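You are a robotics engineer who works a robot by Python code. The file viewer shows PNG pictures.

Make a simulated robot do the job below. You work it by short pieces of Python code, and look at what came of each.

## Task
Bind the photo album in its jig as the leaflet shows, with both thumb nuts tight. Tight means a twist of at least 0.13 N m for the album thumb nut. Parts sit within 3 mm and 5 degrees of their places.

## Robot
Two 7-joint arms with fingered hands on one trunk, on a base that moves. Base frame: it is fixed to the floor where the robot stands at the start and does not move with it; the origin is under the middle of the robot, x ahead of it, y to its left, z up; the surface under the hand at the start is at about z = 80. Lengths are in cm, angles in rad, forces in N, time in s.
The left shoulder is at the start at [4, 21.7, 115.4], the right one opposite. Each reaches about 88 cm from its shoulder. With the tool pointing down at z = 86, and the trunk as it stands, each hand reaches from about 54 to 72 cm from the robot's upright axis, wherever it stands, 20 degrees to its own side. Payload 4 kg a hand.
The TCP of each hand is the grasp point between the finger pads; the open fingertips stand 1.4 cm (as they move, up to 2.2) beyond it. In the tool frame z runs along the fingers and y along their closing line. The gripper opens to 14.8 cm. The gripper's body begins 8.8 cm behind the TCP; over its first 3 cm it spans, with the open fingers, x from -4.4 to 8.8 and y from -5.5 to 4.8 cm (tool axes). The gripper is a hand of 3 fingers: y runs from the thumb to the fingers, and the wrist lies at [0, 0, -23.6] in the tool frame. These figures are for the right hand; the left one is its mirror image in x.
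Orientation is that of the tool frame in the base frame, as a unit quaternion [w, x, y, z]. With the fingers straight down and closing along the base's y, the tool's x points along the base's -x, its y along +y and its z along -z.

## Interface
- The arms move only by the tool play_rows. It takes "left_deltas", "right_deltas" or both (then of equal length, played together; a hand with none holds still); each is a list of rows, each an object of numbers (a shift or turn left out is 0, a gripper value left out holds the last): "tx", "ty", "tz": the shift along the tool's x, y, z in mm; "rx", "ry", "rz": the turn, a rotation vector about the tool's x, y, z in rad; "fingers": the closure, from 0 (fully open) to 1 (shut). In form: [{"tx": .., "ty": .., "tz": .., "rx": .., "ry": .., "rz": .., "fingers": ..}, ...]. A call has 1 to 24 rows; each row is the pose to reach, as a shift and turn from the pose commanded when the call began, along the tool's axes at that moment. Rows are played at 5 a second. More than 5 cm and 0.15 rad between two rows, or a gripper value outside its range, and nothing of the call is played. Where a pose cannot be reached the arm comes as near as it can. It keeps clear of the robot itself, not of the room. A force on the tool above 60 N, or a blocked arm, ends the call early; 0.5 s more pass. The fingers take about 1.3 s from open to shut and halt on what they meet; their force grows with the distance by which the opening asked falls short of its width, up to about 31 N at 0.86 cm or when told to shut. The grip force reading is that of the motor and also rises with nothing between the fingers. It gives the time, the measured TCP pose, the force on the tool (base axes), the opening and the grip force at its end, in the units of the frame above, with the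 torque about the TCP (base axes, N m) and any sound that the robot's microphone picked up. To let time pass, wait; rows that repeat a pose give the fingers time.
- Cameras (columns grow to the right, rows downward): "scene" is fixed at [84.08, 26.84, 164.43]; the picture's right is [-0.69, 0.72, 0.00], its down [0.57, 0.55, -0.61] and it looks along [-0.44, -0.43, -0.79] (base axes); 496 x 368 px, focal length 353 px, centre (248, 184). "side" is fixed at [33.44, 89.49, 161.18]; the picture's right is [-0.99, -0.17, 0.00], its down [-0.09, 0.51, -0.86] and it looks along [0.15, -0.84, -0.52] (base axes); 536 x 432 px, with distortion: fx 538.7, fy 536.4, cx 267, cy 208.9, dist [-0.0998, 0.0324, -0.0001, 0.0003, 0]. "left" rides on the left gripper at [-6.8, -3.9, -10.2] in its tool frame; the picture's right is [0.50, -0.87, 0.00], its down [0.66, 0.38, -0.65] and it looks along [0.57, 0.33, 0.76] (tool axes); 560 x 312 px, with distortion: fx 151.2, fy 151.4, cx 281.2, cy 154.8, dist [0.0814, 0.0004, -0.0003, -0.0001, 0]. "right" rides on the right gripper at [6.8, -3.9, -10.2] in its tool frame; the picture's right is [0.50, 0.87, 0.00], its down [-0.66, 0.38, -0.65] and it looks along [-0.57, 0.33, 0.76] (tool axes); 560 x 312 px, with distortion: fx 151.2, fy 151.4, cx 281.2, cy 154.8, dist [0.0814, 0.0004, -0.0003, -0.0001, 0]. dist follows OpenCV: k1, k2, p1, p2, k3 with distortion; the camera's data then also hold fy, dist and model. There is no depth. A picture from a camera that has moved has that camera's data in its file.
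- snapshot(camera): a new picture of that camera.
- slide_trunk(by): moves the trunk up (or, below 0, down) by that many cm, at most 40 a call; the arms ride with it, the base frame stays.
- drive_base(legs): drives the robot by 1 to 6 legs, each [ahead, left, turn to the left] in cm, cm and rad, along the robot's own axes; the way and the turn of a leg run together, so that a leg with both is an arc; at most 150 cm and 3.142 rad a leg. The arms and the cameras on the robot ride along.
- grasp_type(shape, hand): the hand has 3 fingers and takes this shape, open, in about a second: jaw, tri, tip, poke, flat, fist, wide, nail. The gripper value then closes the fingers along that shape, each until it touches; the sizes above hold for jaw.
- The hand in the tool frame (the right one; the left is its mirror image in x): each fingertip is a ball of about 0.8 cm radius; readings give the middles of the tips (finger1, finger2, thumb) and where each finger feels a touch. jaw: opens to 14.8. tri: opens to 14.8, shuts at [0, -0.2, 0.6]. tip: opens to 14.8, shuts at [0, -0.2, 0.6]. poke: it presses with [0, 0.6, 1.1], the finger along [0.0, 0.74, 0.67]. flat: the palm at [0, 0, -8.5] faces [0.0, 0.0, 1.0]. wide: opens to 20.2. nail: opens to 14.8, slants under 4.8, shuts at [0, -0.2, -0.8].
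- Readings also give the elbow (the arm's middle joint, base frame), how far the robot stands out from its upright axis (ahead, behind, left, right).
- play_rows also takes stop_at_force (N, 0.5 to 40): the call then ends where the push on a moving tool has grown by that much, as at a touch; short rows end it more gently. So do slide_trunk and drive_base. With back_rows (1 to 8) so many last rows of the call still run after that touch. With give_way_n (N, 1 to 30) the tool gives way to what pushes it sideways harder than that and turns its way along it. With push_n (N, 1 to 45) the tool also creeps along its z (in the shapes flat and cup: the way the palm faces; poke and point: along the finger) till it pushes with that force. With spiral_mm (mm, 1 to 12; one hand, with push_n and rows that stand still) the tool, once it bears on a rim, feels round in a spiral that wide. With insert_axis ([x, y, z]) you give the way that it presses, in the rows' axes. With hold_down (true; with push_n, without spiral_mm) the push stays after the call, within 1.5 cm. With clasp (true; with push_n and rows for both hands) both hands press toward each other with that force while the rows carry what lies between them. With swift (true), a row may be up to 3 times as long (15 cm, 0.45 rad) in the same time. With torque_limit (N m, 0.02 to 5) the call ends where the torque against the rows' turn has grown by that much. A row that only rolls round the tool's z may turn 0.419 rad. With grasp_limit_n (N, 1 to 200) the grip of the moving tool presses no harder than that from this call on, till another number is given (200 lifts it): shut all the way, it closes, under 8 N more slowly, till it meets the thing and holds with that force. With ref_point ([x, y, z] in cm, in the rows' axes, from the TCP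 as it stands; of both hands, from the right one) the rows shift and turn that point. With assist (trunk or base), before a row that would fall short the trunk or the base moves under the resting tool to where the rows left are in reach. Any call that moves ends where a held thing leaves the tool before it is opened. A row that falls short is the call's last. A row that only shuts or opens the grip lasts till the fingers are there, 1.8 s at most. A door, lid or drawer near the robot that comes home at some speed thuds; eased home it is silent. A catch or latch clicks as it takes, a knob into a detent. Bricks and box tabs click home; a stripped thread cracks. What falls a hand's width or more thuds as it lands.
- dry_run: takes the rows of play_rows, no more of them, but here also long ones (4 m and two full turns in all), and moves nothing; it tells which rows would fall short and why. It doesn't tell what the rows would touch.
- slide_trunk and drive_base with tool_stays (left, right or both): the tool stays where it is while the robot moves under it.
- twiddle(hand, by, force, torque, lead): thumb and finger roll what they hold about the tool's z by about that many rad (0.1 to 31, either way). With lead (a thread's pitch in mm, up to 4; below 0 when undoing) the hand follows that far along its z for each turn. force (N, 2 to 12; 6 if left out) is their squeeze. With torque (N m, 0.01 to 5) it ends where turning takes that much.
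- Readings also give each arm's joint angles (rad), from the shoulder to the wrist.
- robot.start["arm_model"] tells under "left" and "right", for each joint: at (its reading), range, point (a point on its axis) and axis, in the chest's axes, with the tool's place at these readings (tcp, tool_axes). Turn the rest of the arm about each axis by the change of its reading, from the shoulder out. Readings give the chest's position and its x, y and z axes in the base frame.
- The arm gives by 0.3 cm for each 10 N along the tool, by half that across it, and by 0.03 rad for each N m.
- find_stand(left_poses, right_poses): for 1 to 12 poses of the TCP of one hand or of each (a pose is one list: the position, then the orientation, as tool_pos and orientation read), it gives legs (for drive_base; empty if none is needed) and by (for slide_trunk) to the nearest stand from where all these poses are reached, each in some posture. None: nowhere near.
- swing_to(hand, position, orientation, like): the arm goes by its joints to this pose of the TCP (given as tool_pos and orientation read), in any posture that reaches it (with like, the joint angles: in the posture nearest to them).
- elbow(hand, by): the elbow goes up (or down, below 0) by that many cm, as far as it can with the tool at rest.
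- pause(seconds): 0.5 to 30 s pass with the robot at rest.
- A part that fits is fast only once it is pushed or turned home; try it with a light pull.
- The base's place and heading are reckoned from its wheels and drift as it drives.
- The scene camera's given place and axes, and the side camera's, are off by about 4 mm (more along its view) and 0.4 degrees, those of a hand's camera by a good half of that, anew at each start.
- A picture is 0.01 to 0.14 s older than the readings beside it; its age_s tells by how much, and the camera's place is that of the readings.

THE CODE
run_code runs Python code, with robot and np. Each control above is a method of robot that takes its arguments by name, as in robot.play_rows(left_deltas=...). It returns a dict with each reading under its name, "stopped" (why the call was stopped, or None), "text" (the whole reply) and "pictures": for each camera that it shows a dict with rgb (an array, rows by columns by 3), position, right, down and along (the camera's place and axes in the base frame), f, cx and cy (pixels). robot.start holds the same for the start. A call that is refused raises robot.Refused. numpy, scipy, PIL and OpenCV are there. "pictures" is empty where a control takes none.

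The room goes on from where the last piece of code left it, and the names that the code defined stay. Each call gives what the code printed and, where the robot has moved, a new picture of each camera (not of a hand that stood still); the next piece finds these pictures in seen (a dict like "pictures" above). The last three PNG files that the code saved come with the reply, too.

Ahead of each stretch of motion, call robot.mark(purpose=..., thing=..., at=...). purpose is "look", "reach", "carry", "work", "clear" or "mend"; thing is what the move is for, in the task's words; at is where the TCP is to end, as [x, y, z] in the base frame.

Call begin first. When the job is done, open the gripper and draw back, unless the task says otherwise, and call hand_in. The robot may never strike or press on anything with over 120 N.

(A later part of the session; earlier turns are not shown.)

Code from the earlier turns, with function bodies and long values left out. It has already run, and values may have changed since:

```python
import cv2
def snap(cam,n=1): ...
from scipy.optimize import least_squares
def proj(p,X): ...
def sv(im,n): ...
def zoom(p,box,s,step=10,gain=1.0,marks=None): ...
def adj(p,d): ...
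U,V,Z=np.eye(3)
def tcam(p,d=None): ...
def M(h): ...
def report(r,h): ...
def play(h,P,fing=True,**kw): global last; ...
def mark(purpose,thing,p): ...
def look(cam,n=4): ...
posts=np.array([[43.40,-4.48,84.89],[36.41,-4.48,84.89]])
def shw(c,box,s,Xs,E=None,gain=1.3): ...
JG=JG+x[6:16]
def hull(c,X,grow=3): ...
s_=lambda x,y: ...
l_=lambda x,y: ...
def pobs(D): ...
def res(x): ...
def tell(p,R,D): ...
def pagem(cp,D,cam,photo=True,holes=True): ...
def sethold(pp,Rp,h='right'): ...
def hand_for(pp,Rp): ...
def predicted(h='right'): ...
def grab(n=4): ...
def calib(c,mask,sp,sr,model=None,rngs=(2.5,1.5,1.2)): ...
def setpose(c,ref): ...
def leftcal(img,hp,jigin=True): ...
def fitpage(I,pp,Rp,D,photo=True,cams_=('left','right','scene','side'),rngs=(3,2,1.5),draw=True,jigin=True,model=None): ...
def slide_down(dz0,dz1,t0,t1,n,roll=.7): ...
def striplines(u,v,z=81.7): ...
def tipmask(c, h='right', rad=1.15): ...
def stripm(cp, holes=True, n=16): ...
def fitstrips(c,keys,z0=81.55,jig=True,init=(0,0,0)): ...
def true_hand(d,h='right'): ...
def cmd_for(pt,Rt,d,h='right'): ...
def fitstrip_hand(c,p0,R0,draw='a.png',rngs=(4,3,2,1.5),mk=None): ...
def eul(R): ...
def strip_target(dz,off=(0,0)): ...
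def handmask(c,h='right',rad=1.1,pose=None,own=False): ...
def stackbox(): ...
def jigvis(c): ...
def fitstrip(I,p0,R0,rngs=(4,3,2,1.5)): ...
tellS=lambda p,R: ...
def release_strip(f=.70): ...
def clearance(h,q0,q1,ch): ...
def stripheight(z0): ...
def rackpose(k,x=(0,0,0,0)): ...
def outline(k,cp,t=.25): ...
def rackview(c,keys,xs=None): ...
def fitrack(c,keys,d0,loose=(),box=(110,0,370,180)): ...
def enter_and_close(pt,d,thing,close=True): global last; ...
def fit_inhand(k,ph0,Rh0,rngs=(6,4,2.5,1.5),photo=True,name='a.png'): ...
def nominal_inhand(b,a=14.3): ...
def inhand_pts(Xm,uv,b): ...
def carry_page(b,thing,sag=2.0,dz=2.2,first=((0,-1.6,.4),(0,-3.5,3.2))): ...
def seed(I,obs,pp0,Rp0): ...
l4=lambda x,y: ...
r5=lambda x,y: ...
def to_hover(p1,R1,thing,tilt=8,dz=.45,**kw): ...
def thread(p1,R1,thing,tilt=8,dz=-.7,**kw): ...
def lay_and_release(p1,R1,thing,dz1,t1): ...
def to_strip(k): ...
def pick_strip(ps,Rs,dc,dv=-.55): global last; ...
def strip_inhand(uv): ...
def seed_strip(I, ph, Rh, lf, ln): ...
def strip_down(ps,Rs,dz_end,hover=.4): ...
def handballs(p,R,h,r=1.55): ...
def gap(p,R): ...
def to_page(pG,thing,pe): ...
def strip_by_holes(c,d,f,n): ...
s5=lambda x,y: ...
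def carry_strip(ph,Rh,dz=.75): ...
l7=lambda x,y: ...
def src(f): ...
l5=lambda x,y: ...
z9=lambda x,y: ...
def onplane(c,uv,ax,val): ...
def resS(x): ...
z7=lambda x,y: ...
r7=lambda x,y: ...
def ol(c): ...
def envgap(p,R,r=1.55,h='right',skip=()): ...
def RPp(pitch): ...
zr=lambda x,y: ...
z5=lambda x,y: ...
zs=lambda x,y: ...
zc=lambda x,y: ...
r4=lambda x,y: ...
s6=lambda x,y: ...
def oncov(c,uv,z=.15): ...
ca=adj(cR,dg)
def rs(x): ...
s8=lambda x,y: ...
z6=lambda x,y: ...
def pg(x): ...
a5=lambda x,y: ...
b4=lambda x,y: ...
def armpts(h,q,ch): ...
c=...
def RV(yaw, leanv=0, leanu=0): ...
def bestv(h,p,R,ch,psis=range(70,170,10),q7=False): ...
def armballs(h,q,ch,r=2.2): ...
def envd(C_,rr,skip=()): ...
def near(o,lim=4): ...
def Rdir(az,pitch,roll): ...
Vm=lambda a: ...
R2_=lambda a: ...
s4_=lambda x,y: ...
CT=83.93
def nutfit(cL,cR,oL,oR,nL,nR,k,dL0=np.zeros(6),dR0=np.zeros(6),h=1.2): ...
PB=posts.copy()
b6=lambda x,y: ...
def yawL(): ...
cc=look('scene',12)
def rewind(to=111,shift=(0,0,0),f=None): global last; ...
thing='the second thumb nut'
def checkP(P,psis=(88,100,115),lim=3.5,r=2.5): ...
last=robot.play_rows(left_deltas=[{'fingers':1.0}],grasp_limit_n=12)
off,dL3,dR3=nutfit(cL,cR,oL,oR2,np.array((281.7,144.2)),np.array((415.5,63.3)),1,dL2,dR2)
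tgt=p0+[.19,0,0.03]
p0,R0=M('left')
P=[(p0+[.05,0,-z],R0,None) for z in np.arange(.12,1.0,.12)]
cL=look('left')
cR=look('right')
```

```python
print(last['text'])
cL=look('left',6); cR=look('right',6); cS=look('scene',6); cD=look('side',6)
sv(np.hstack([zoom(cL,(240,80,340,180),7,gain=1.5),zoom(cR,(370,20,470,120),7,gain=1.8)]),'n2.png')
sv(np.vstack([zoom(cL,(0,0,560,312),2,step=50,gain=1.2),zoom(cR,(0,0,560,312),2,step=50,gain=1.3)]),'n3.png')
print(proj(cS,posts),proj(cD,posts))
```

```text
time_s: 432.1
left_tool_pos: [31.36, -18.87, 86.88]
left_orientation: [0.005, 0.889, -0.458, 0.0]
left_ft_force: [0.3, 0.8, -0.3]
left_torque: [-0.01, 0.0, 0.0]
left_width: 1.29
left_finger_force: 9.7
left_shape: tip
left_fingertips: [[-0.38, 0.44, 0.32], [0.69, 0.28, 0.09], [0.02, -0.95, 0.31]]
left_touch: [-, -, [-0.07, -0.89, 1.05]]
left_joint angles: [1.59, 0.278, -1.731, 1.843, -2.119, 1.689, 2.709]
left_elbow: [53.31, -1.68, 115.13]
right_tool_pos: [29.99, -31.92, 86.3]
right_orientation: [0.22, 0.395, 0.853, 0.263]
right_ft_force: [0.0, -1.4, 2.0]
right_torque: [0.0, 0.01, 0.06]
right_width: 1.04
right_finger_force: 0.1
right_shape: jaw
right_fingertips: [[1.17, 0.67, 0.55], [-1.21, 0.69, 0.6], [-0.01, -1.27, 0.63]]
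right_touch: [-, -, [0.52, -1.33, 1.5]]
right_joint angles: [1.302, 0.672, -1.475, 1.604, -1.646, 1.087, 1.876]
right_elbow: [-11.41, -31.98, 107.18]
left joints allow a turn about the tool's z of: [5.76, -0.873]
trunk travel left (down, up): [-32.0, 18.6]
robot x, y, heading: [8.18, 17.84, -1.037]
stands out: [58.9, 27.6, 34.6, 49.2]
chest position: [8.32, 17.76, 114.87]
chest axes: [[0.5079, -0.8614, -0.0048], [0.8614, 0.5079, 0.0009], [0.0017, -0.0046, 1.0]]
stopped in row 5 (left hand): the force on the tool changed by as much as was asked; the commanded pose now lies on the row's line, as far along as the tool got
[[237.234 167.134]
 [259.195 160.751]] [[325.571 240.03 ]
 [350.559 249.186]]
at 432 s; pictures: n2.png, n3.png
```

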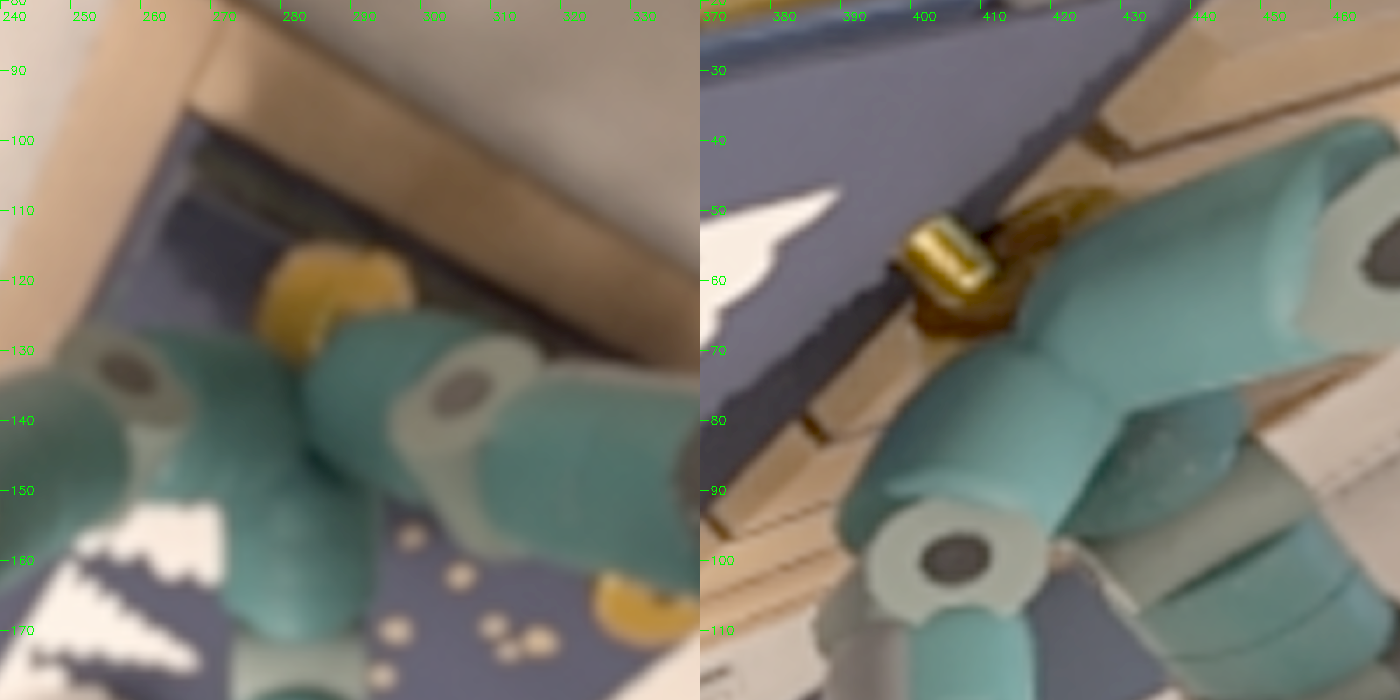

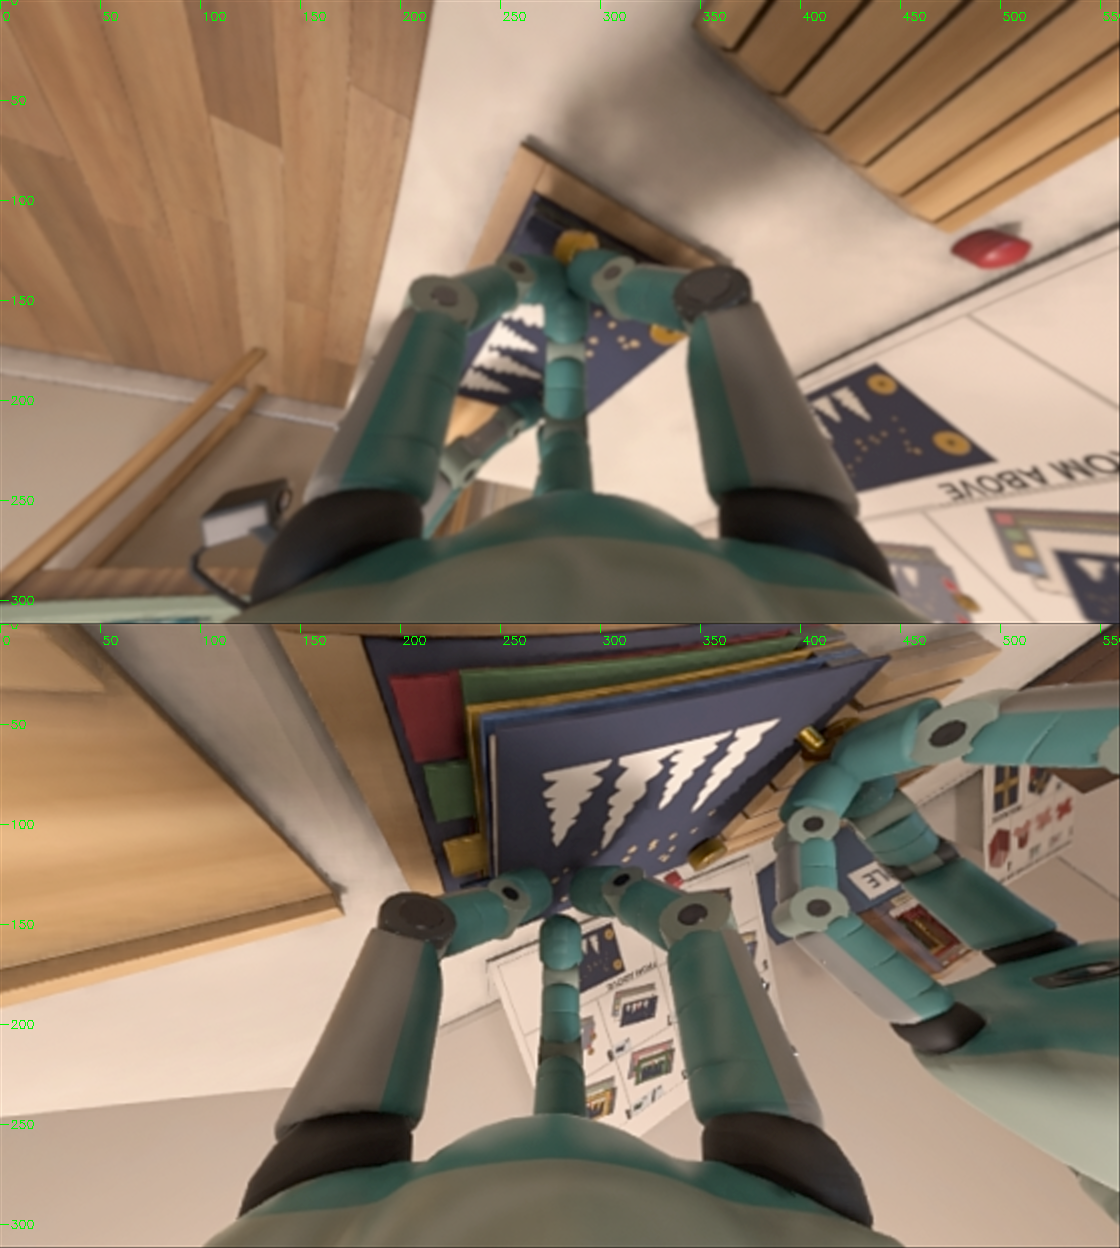

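```python
cL=look('left',16); cR=look('right',16)
sv(zoom(cR,(390,35,440,80),24,step=5,gain=2.2),'n2.png')
sv(zoom(cL,(262,102,312,147),24,step=5,gain=1.6),'n3.png')
```

```text
at 432 s; pictures: n2.png, n3.png
```

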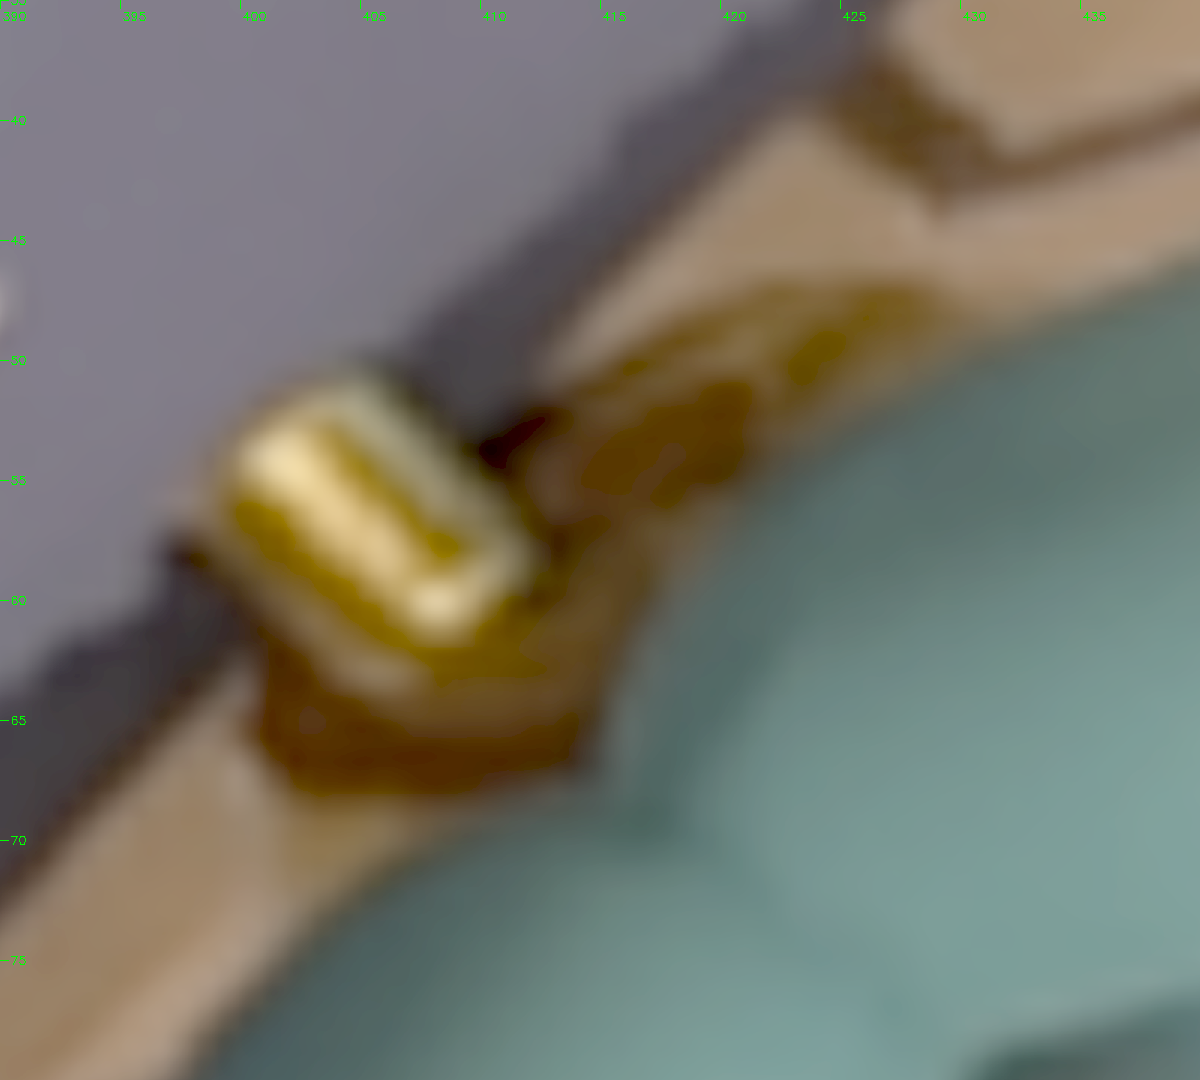

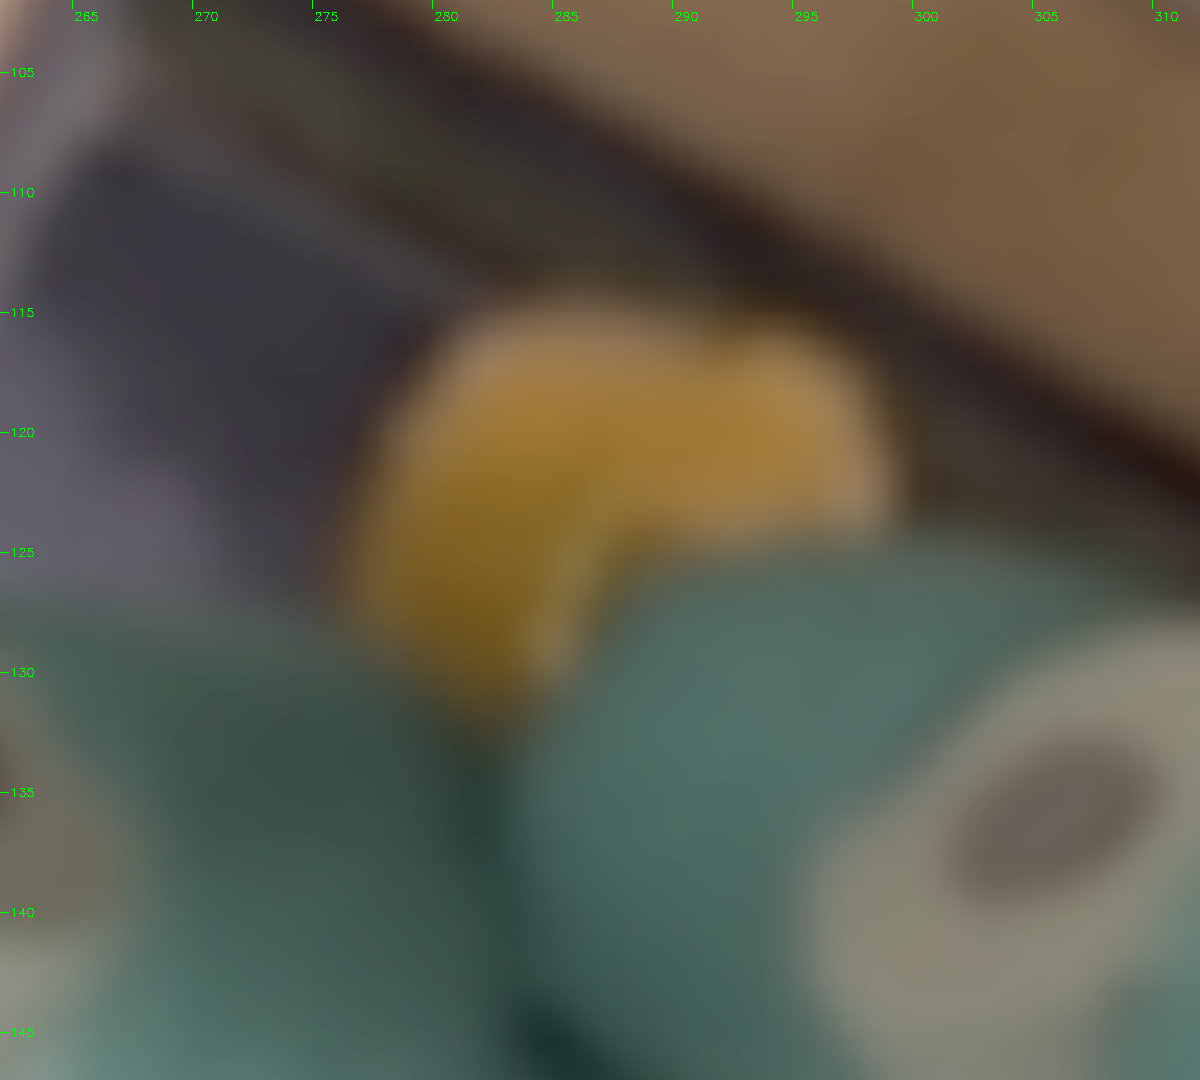

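```python
s=robot.snapshot(camera='left'); print([k for k in s]); print(s['text'][:1500])
sv(np.hstack([zoom(cR,(335,100,375,135),18,step=5,gain=1.8),zoom(cL,(318,148,353,183),18,step=5,gain=1.5)]),'n2.png')
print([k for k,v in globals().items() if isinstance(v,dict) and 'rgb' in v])
import os; print(sorted(os.listdir('.'))[:100])
```

```text
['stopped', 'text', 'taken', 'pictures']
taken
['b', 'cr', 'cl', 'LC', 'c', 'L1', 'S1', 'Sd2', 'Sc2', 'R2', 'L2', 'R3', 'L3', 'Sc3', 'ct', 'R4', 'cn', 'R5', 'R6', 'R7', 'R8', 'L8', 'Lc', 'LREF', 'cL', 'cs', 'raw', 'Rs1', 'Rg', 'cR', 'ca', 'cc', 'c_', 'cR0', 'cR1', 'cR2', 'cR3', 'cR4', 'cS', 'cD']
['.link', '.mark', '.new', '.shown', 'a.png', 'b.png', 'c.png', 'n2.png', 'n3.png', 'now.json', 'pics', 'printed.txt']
at 432 s; pictures: n2.png
```

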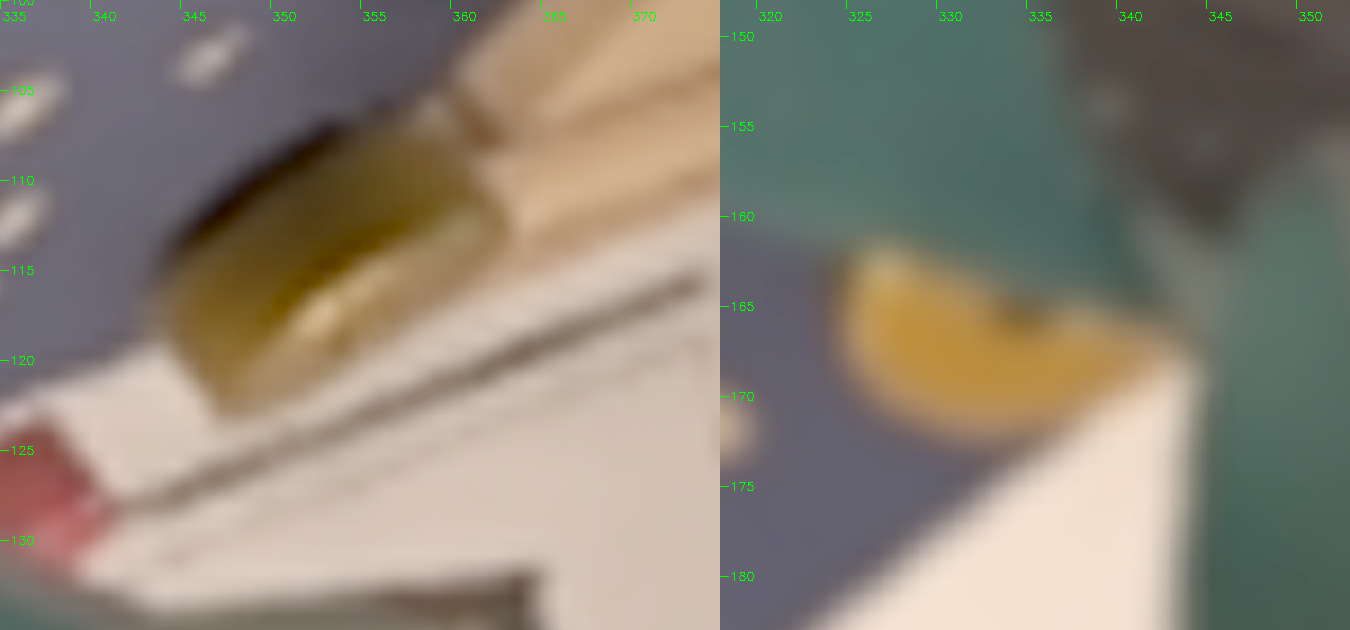

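```python
ims=[]
for n in ['cR0','cR1','cR2','cR3','cR4','ca','cc','c_','Rg','Rs1','cs','c']:
    im=globals()[n]['rgb']; im=cv2.resize(np.clip(im,0,255).astype(np.uint8),(420,234)); cv2.putText(im,n,(5,20),0,.7,(0,255,0),2); ims.append(im)
sv(np.vstack([np.hstack(ims[i:i+3]) for i in range(0,12,3)]),'n2.png')
```

```text
at 432 s; pictures: n2.png
```

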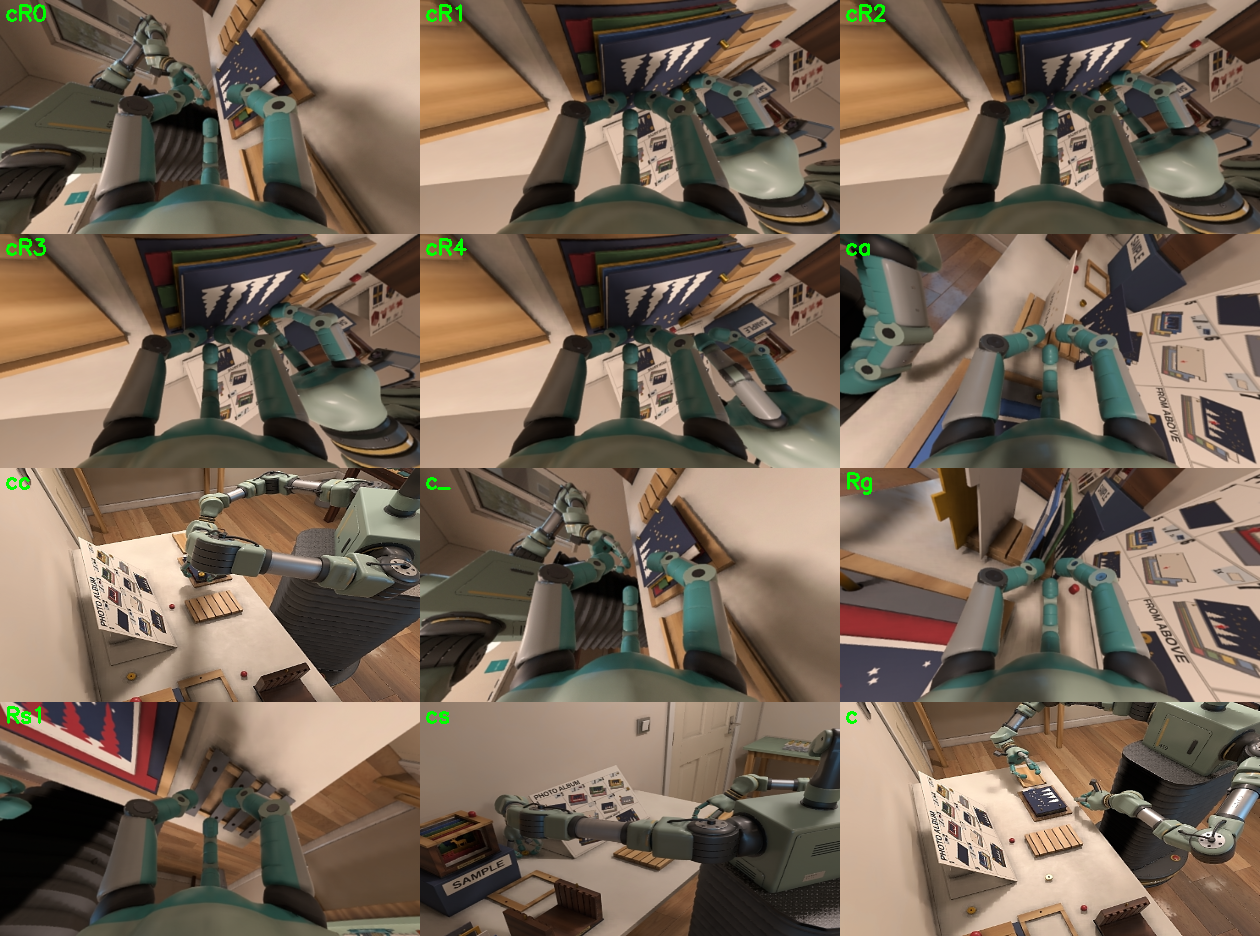

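```python
ims=[zoom(globals()[n],(335,95,385,145),9,step=10,gain=1.8) for n in ['cR1','cR2','cR3']]
ims2=[zoom(ca,(365,70,415,120),9,gain=1.3),zoom(cc,(130,300,180,350),9,gain=1.3),zoom(c,(220,250,270,300),9,gain=1.3)]
sv(np.vstack([np.hstack(ims),np.hstack(ims2)]),'n2.png')
```

```text
at 432 s; pictures: n2.png
```

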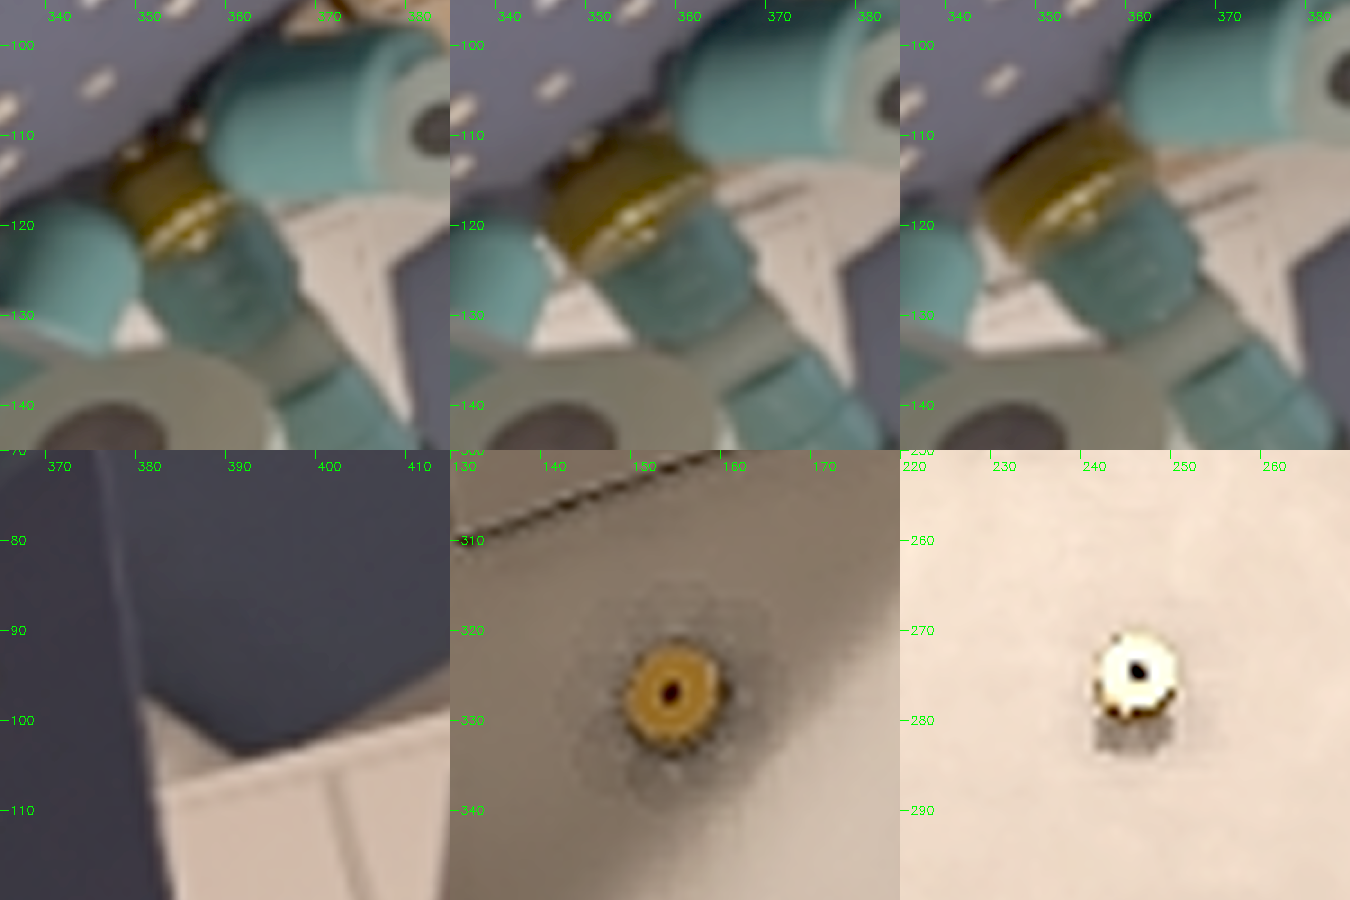

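```python
def ring(C,A,r,n=60):
    A=np.array(A,float)/np.linalg.norm(A); e1=np.cross(A,[1,.01,.02]); e1/=np.linalg.norm(e1); e2=np.cross(A,e1); t=np.linspace(0,2*np.pi,n,endpoint=False)
    return np.array(C)+r*(np.cos(t)[:,None]*e1+np.sin(t)[:,None]*e2)
def nutw(B,A,R1=1.1,t1=.7,R2=.75,t2=.5):
    A=np.array(A,float)/np.linalg.norm(A); B=np.array(B,float)
    return [ring(B,A,R2),ring(B+A*t2,A,R2),ring(B+A*t2,A,R1),ring(B+A*(t1+t2),A,R1),ring(B,A,.25,16),ring(B+A*(t1+t2),A,.25,16)]
b=adj(cR,dR3); a=adj(cL,dL3)
print('camR',b['position'].round(2),'camL',a['position'].round(2))
raw=tcam(snap('left',1)); print(raw['position'].round(2),cL['position'].round(2))
W=nutw(PB[0],Z)
sv(np.hstack([shw(b,(335,100,375,135),18,W,gain=1.8),shw(a,(318,148,353,183),18,W,gain=1.5)]),'n2.png')
sv(np.hstack([shw(b,(390,35,440,80),14,[ring(PB[1],Z,.25,20),ring(posts[1],Z,.25,20)],gain=1.8),shw(a,(250,60,300,105),14,[np.array([(JG[5],JG[7],JG[9])])],gain=1.5)]),'n3.png')
```

```text
camR [ 29.71 -21.19  90.33] camL [32.36  2.44 96.61]
[32.37  2.91 96.93] [32.42  2.86 97.01]
at 432 s; pictures: n2.png, n3.png
```

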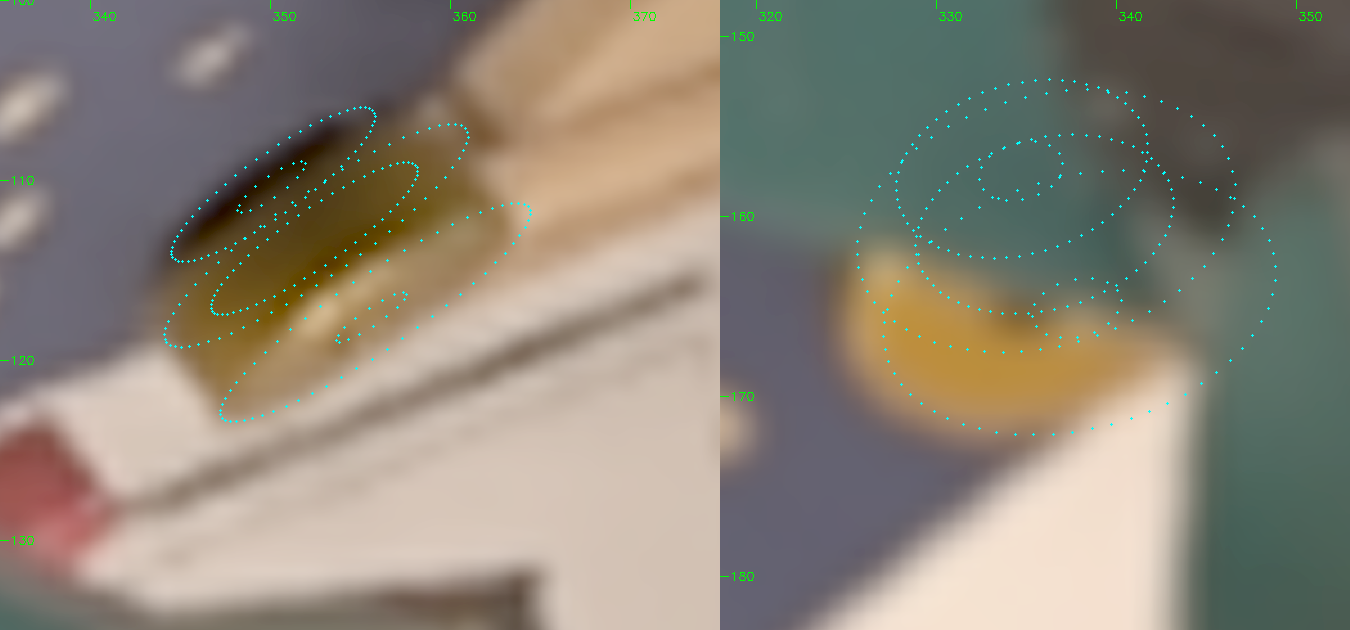

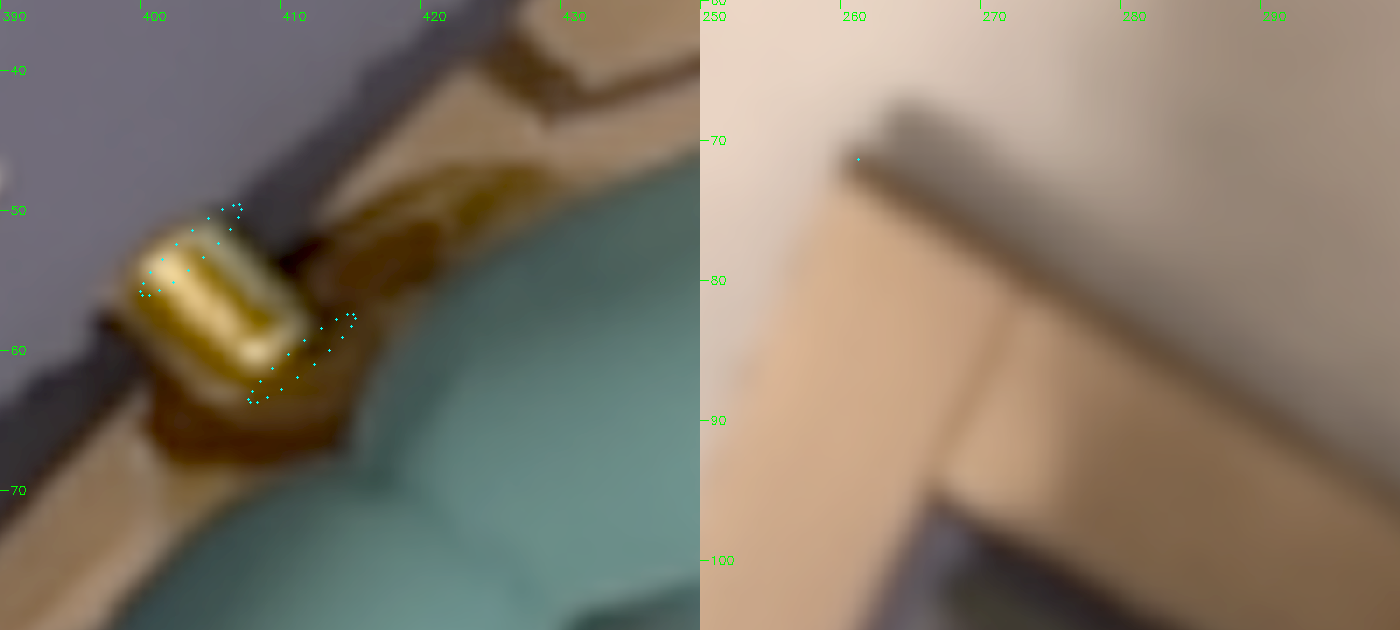

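```python
sL=np.array([(276.0,126.6),(277.2,120.8),(279.9,117.0),(283.7,114.7),(287.0,114.4),(290.8,115.3),(294.1,114.9),(297.8,116.6),(299.5,120.8),(299.5,123.7)])+[1.2,-.2]
sR=np.array([(400.6,65.4),(400.8,62.5),(413.3,51.3),(418.3,48.3),(423.3,46.7),(428.8,46.9),(430.8,47.9)])+[1.0,.3]
def sdist(cam,B,A,pts,dims):
    W=nutw(B,A,*dims); out=[]
    H=[cv2.convexHull(proj(cam,np.vstack(W[i:i+2])).astype(np.float32)) for i in (0,2)]
    return np.array([max(cv2.pointPolygonTest(h,(float(p[0]),float(p[1])),True) for h in H) for p in pts])
dims=(1.1,.75,.75,.45)
rng=np.random.default_rng(0); sols=[]
def unp(x): 
    A=x[3:6]/np.linalg.norm(x[3:6]); return x[:3]-A*.7,A
def rs(x):
    B,A=unp(x); return np.r_[sdist(a,B,A,sL,dims),sdist(b,B,A,sR,dims),np.linalg.norm(x[3:6])-1]
for i in range(40):
    A=rng.normal(size=3); A/=np.linalg.norm(A)
    s=least_squares(rs,np.r_[posts[1]+[.3,.7,.4]+rng.normal(size=3)*.3,A],diff_step=None,x_scale=1,jac=lambda x:np.array([(rs(x+e*.01)-rs(x-e*.01))/.02 for e in np.eye(6)]).T,max_nfev=40)
    sols.append((s.cost,s.x))
sols.sort(key=lambda s:s[0])
for c0,x in sols[:16]:
    B,A=unp(x); print(round(c0,2),(B-posts[1]).round(2),A.round(2))
B,A=unp(sols[0][1]); W=nutw(B,A,*dims)
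def sh(c,dx,dy): 
    d=dict(c); d['cx']=c['cx']+dx; d['cy']=c['cy']+dy; return d
a2=sh(a,-1.2,.2); b2=sh(b,-1,-.3)
sv(np.hstack([shw(b2,(390,35,440,80),14,W,gain=1.9),shw(a2,(262,102,312,147),14,W,gain=1.5)]),'n3.png')
```

```text
6.55 [-0.21  1.11 -0.72] [0.46 0.13 0.88]
6.55 [-0.21  1.11 -0.72] [0.46 0.13 0.88]
7.16 [-0.57  1.38 -0.37] [ 0.81 -0.09  0.58]
7.23 [-0.57  1.38 -0.37] [ 0.81 -0.09  0.58]
7.89 [0.6  1.42 0.51] [-0.67 -0.24 -0.71]
7.89 [0.6  1.42 0.51] [-0.67 -0.24 -0.7 ]
7.89 [0.6  1.42 0.51] [-0.67 -0.24 -0.7 ]
7.89 [0.6  1.42 0.51] [-0.67 -0.24 -0.7 ]
7.89 [0.6  1.42 0.51] [-0.67 -0.24 -0.7 ]
7.89 [0.6  1.42 0.51] [-0.67 -0.24 -0.7 ]
7.96 [-0.31  1.18 -0.62] [0.58 0.07 0.81]
8.84 [0.54 1.17 0.46] [-0.64  0.12 -0.76]
9.75 [0.46 1.3  0.47] [-0.15 -0.27 -0.95]
9.76 [0.46 1.3  0.47] [-0.15 -0.27 -0.95]
9.76 [0.46 1.3  0.47] [-0.15 -0.27 -0.95]
9.76 [0.46 1.29 0.47] [-0.15 -0.27 -0.95]
at 432 s; pictures: n3.png
```

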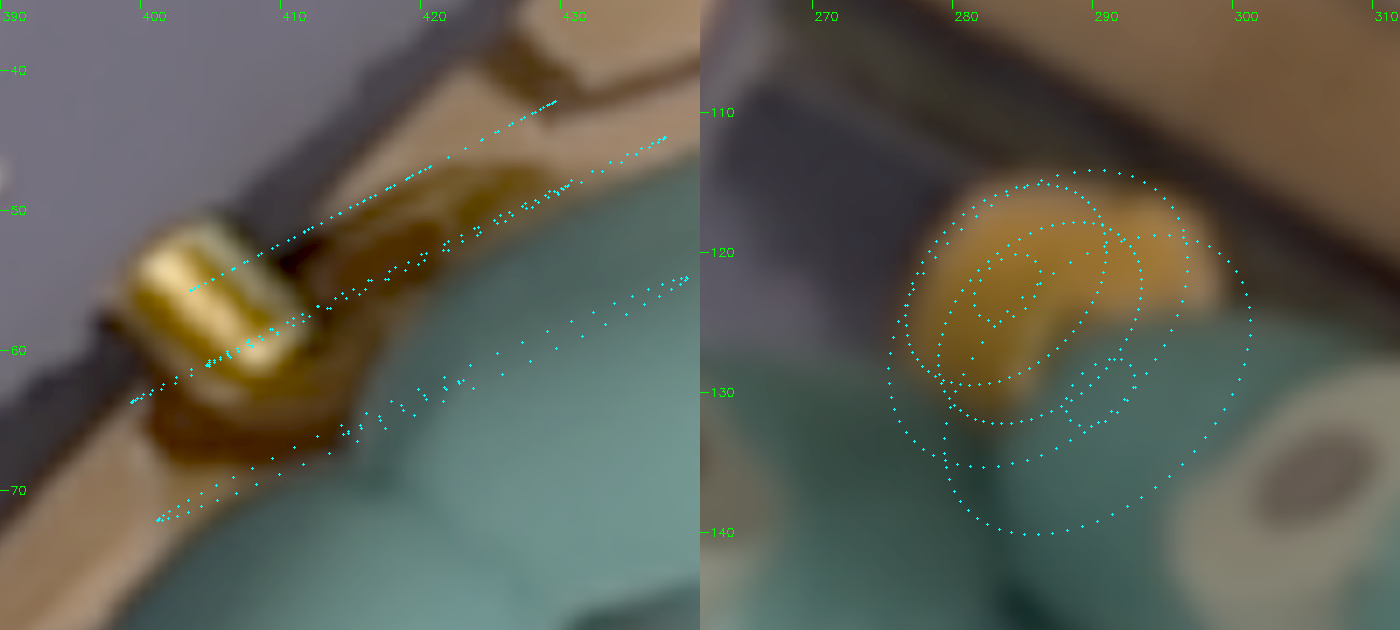

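```python
mark('mend',thing,M('left')[0])
last=robot.pause(seconds=.5); report(last,'left'); print(last['left_fingertips'])
pt,Rt=true_hand(dL3,'left'); print(pt.round(2)); print(((np.array(last['left_fingertips'])@Rt.T)+pt-posts[1]).round(2))
cL=look('left',16); cR=look('right',16); a=adj(cL,dL3); b=adj(cR,dR3); a2=sh(a,-1.2,.2); b2=sh(b,-1,-.3)
sv(np.hstack([zoom(b2,(390,35,440,80),14,gain=1.9),zoom(a2,(262,102,312,147),14,gain=1.5)]),'n3.png')
```

```text
left t 432.6 stopped None p [36.39 -4.   86.91] F [-0.4  0.1 -0.5] T [ 0.03 -0.02 -0.01] w 1.28 grip 5.0 q [1.59, 0.279, -1.731, 1.843, -2.119, 1.689, 2.709]
    left_mean force : [0.03, 0.1, -0.73]
    left_touch : [[-0.46, 0.05, 0.83], None, [-0.17, -0.68, 0.75]]
    right_mean force : [-0.18, -0.09, 1.53]
    right_touch : [None, None, [0.47, -1.38, 1.5]]
[[-0.58, 0.35, 0.29], [0.74, 0.44, 0.19], [-0.01, -1.01, 0.42]]
[36.38 -4.39 86.5 ]
[[-0.71  0.08  1.31]
 [ 0.38 -0.66  1.42]
 [ 0.46  0.97  1.19]]
at 433 s; pictures: scene, side, n3.png
```

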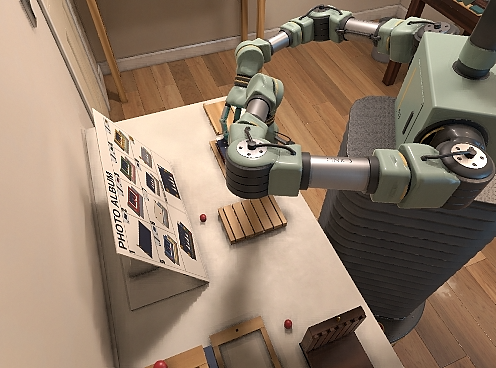

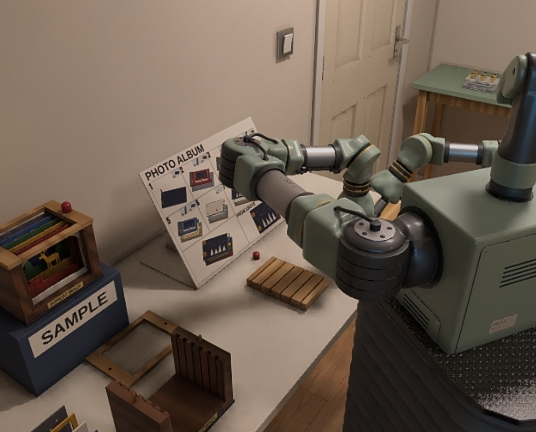

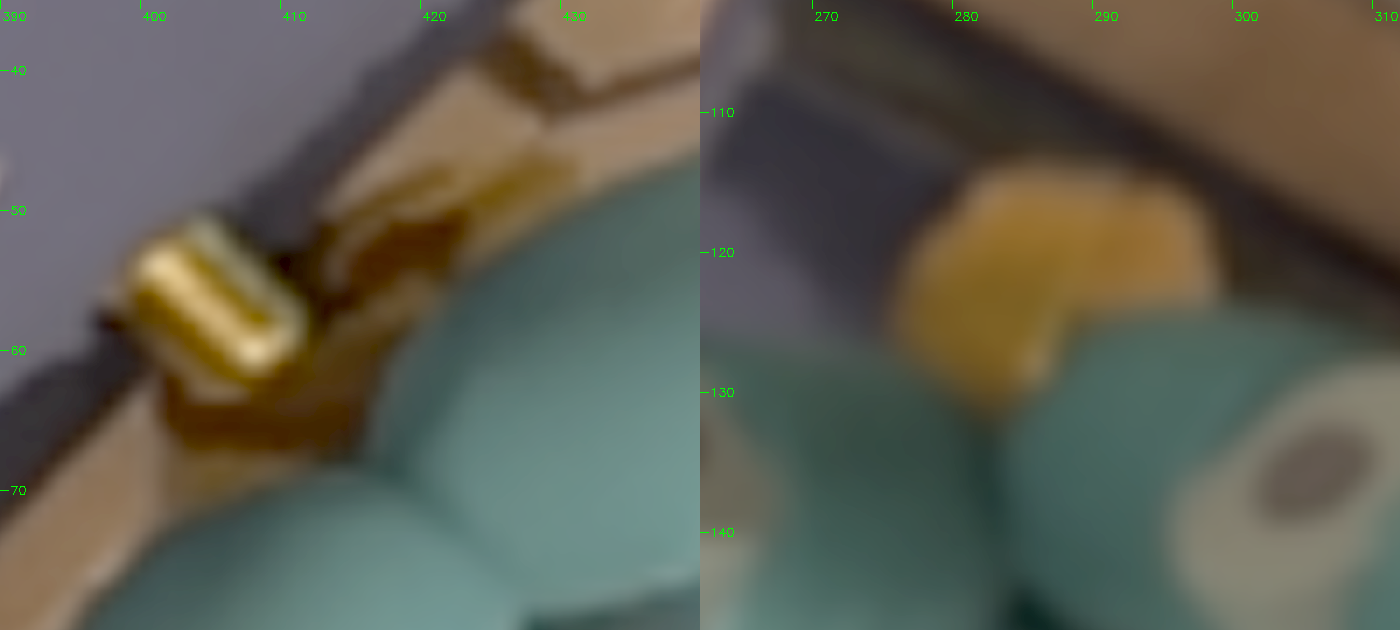

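```python
def enh(c,box,s,lo,hi,g=1.0):
    im=zoom(c,box,s,step=0).astype(np.float32); im=np.clip((im-lo)/(hi-lo),0,1)**(1/g); im=np.ascontiguousarray((im*255).astype(np.uint8))
    x0,y0,x1,y1=box
    for x in range(int(np.ceil(x0/5)*5),x1,5):
        i=int((x-x0)*s); cv2.line(im,(i,0),(i,8),(0,255,0),1); cv2.putText(im,str(x),(i+2,20),0,.4,(0,255,0),1)
    for y in range(int(np.ceil(y0/5)*5),y1,5):
        j=int((y-y0)*s); cv2.line(im,(0,j),(8,j),(0,255,0),1); cv2.putText(im,str(y),(10,j+4),0,.4,(0,255,0),1)
    return im
sv(enh(cR,(395,40,440,75),28,0,130,1.2),'n2.png')
sv(enh(cL,(270,108,305,138),32,20,170,1.0),'n3.png')
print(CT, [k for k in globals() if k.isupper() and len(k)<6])
```

```text
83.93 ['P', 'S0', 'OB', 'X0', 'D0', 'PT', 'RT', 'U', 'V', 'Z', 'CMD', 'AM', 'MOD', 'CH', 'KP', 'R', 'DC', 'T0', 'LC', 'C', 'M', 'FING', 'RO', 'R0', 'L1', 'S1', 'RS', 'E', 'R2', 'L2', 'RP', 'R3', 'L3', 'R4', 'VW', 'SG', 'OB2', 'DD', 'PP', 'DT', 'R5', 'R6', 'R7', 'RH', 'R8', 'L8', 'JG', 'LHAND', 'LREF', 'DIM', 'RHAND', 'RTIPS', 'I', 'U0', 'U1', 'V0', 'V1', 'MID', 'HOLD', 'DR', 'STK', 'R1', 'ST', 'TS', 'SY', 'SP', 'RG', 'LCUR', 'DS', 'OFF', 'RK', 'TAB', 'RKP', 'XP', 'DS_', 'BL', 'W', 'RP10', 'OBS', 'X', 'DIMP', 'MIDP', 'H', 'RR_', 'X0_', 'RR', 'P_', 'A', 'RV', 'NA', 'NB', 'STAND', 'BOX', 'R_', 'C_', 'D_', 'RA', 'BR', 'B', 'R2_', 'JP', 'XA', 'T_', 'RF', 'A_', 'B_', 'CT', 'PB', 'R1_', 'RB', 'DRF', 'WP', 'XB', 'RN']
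at 433 s; pictures: n2.png, n3.png
```

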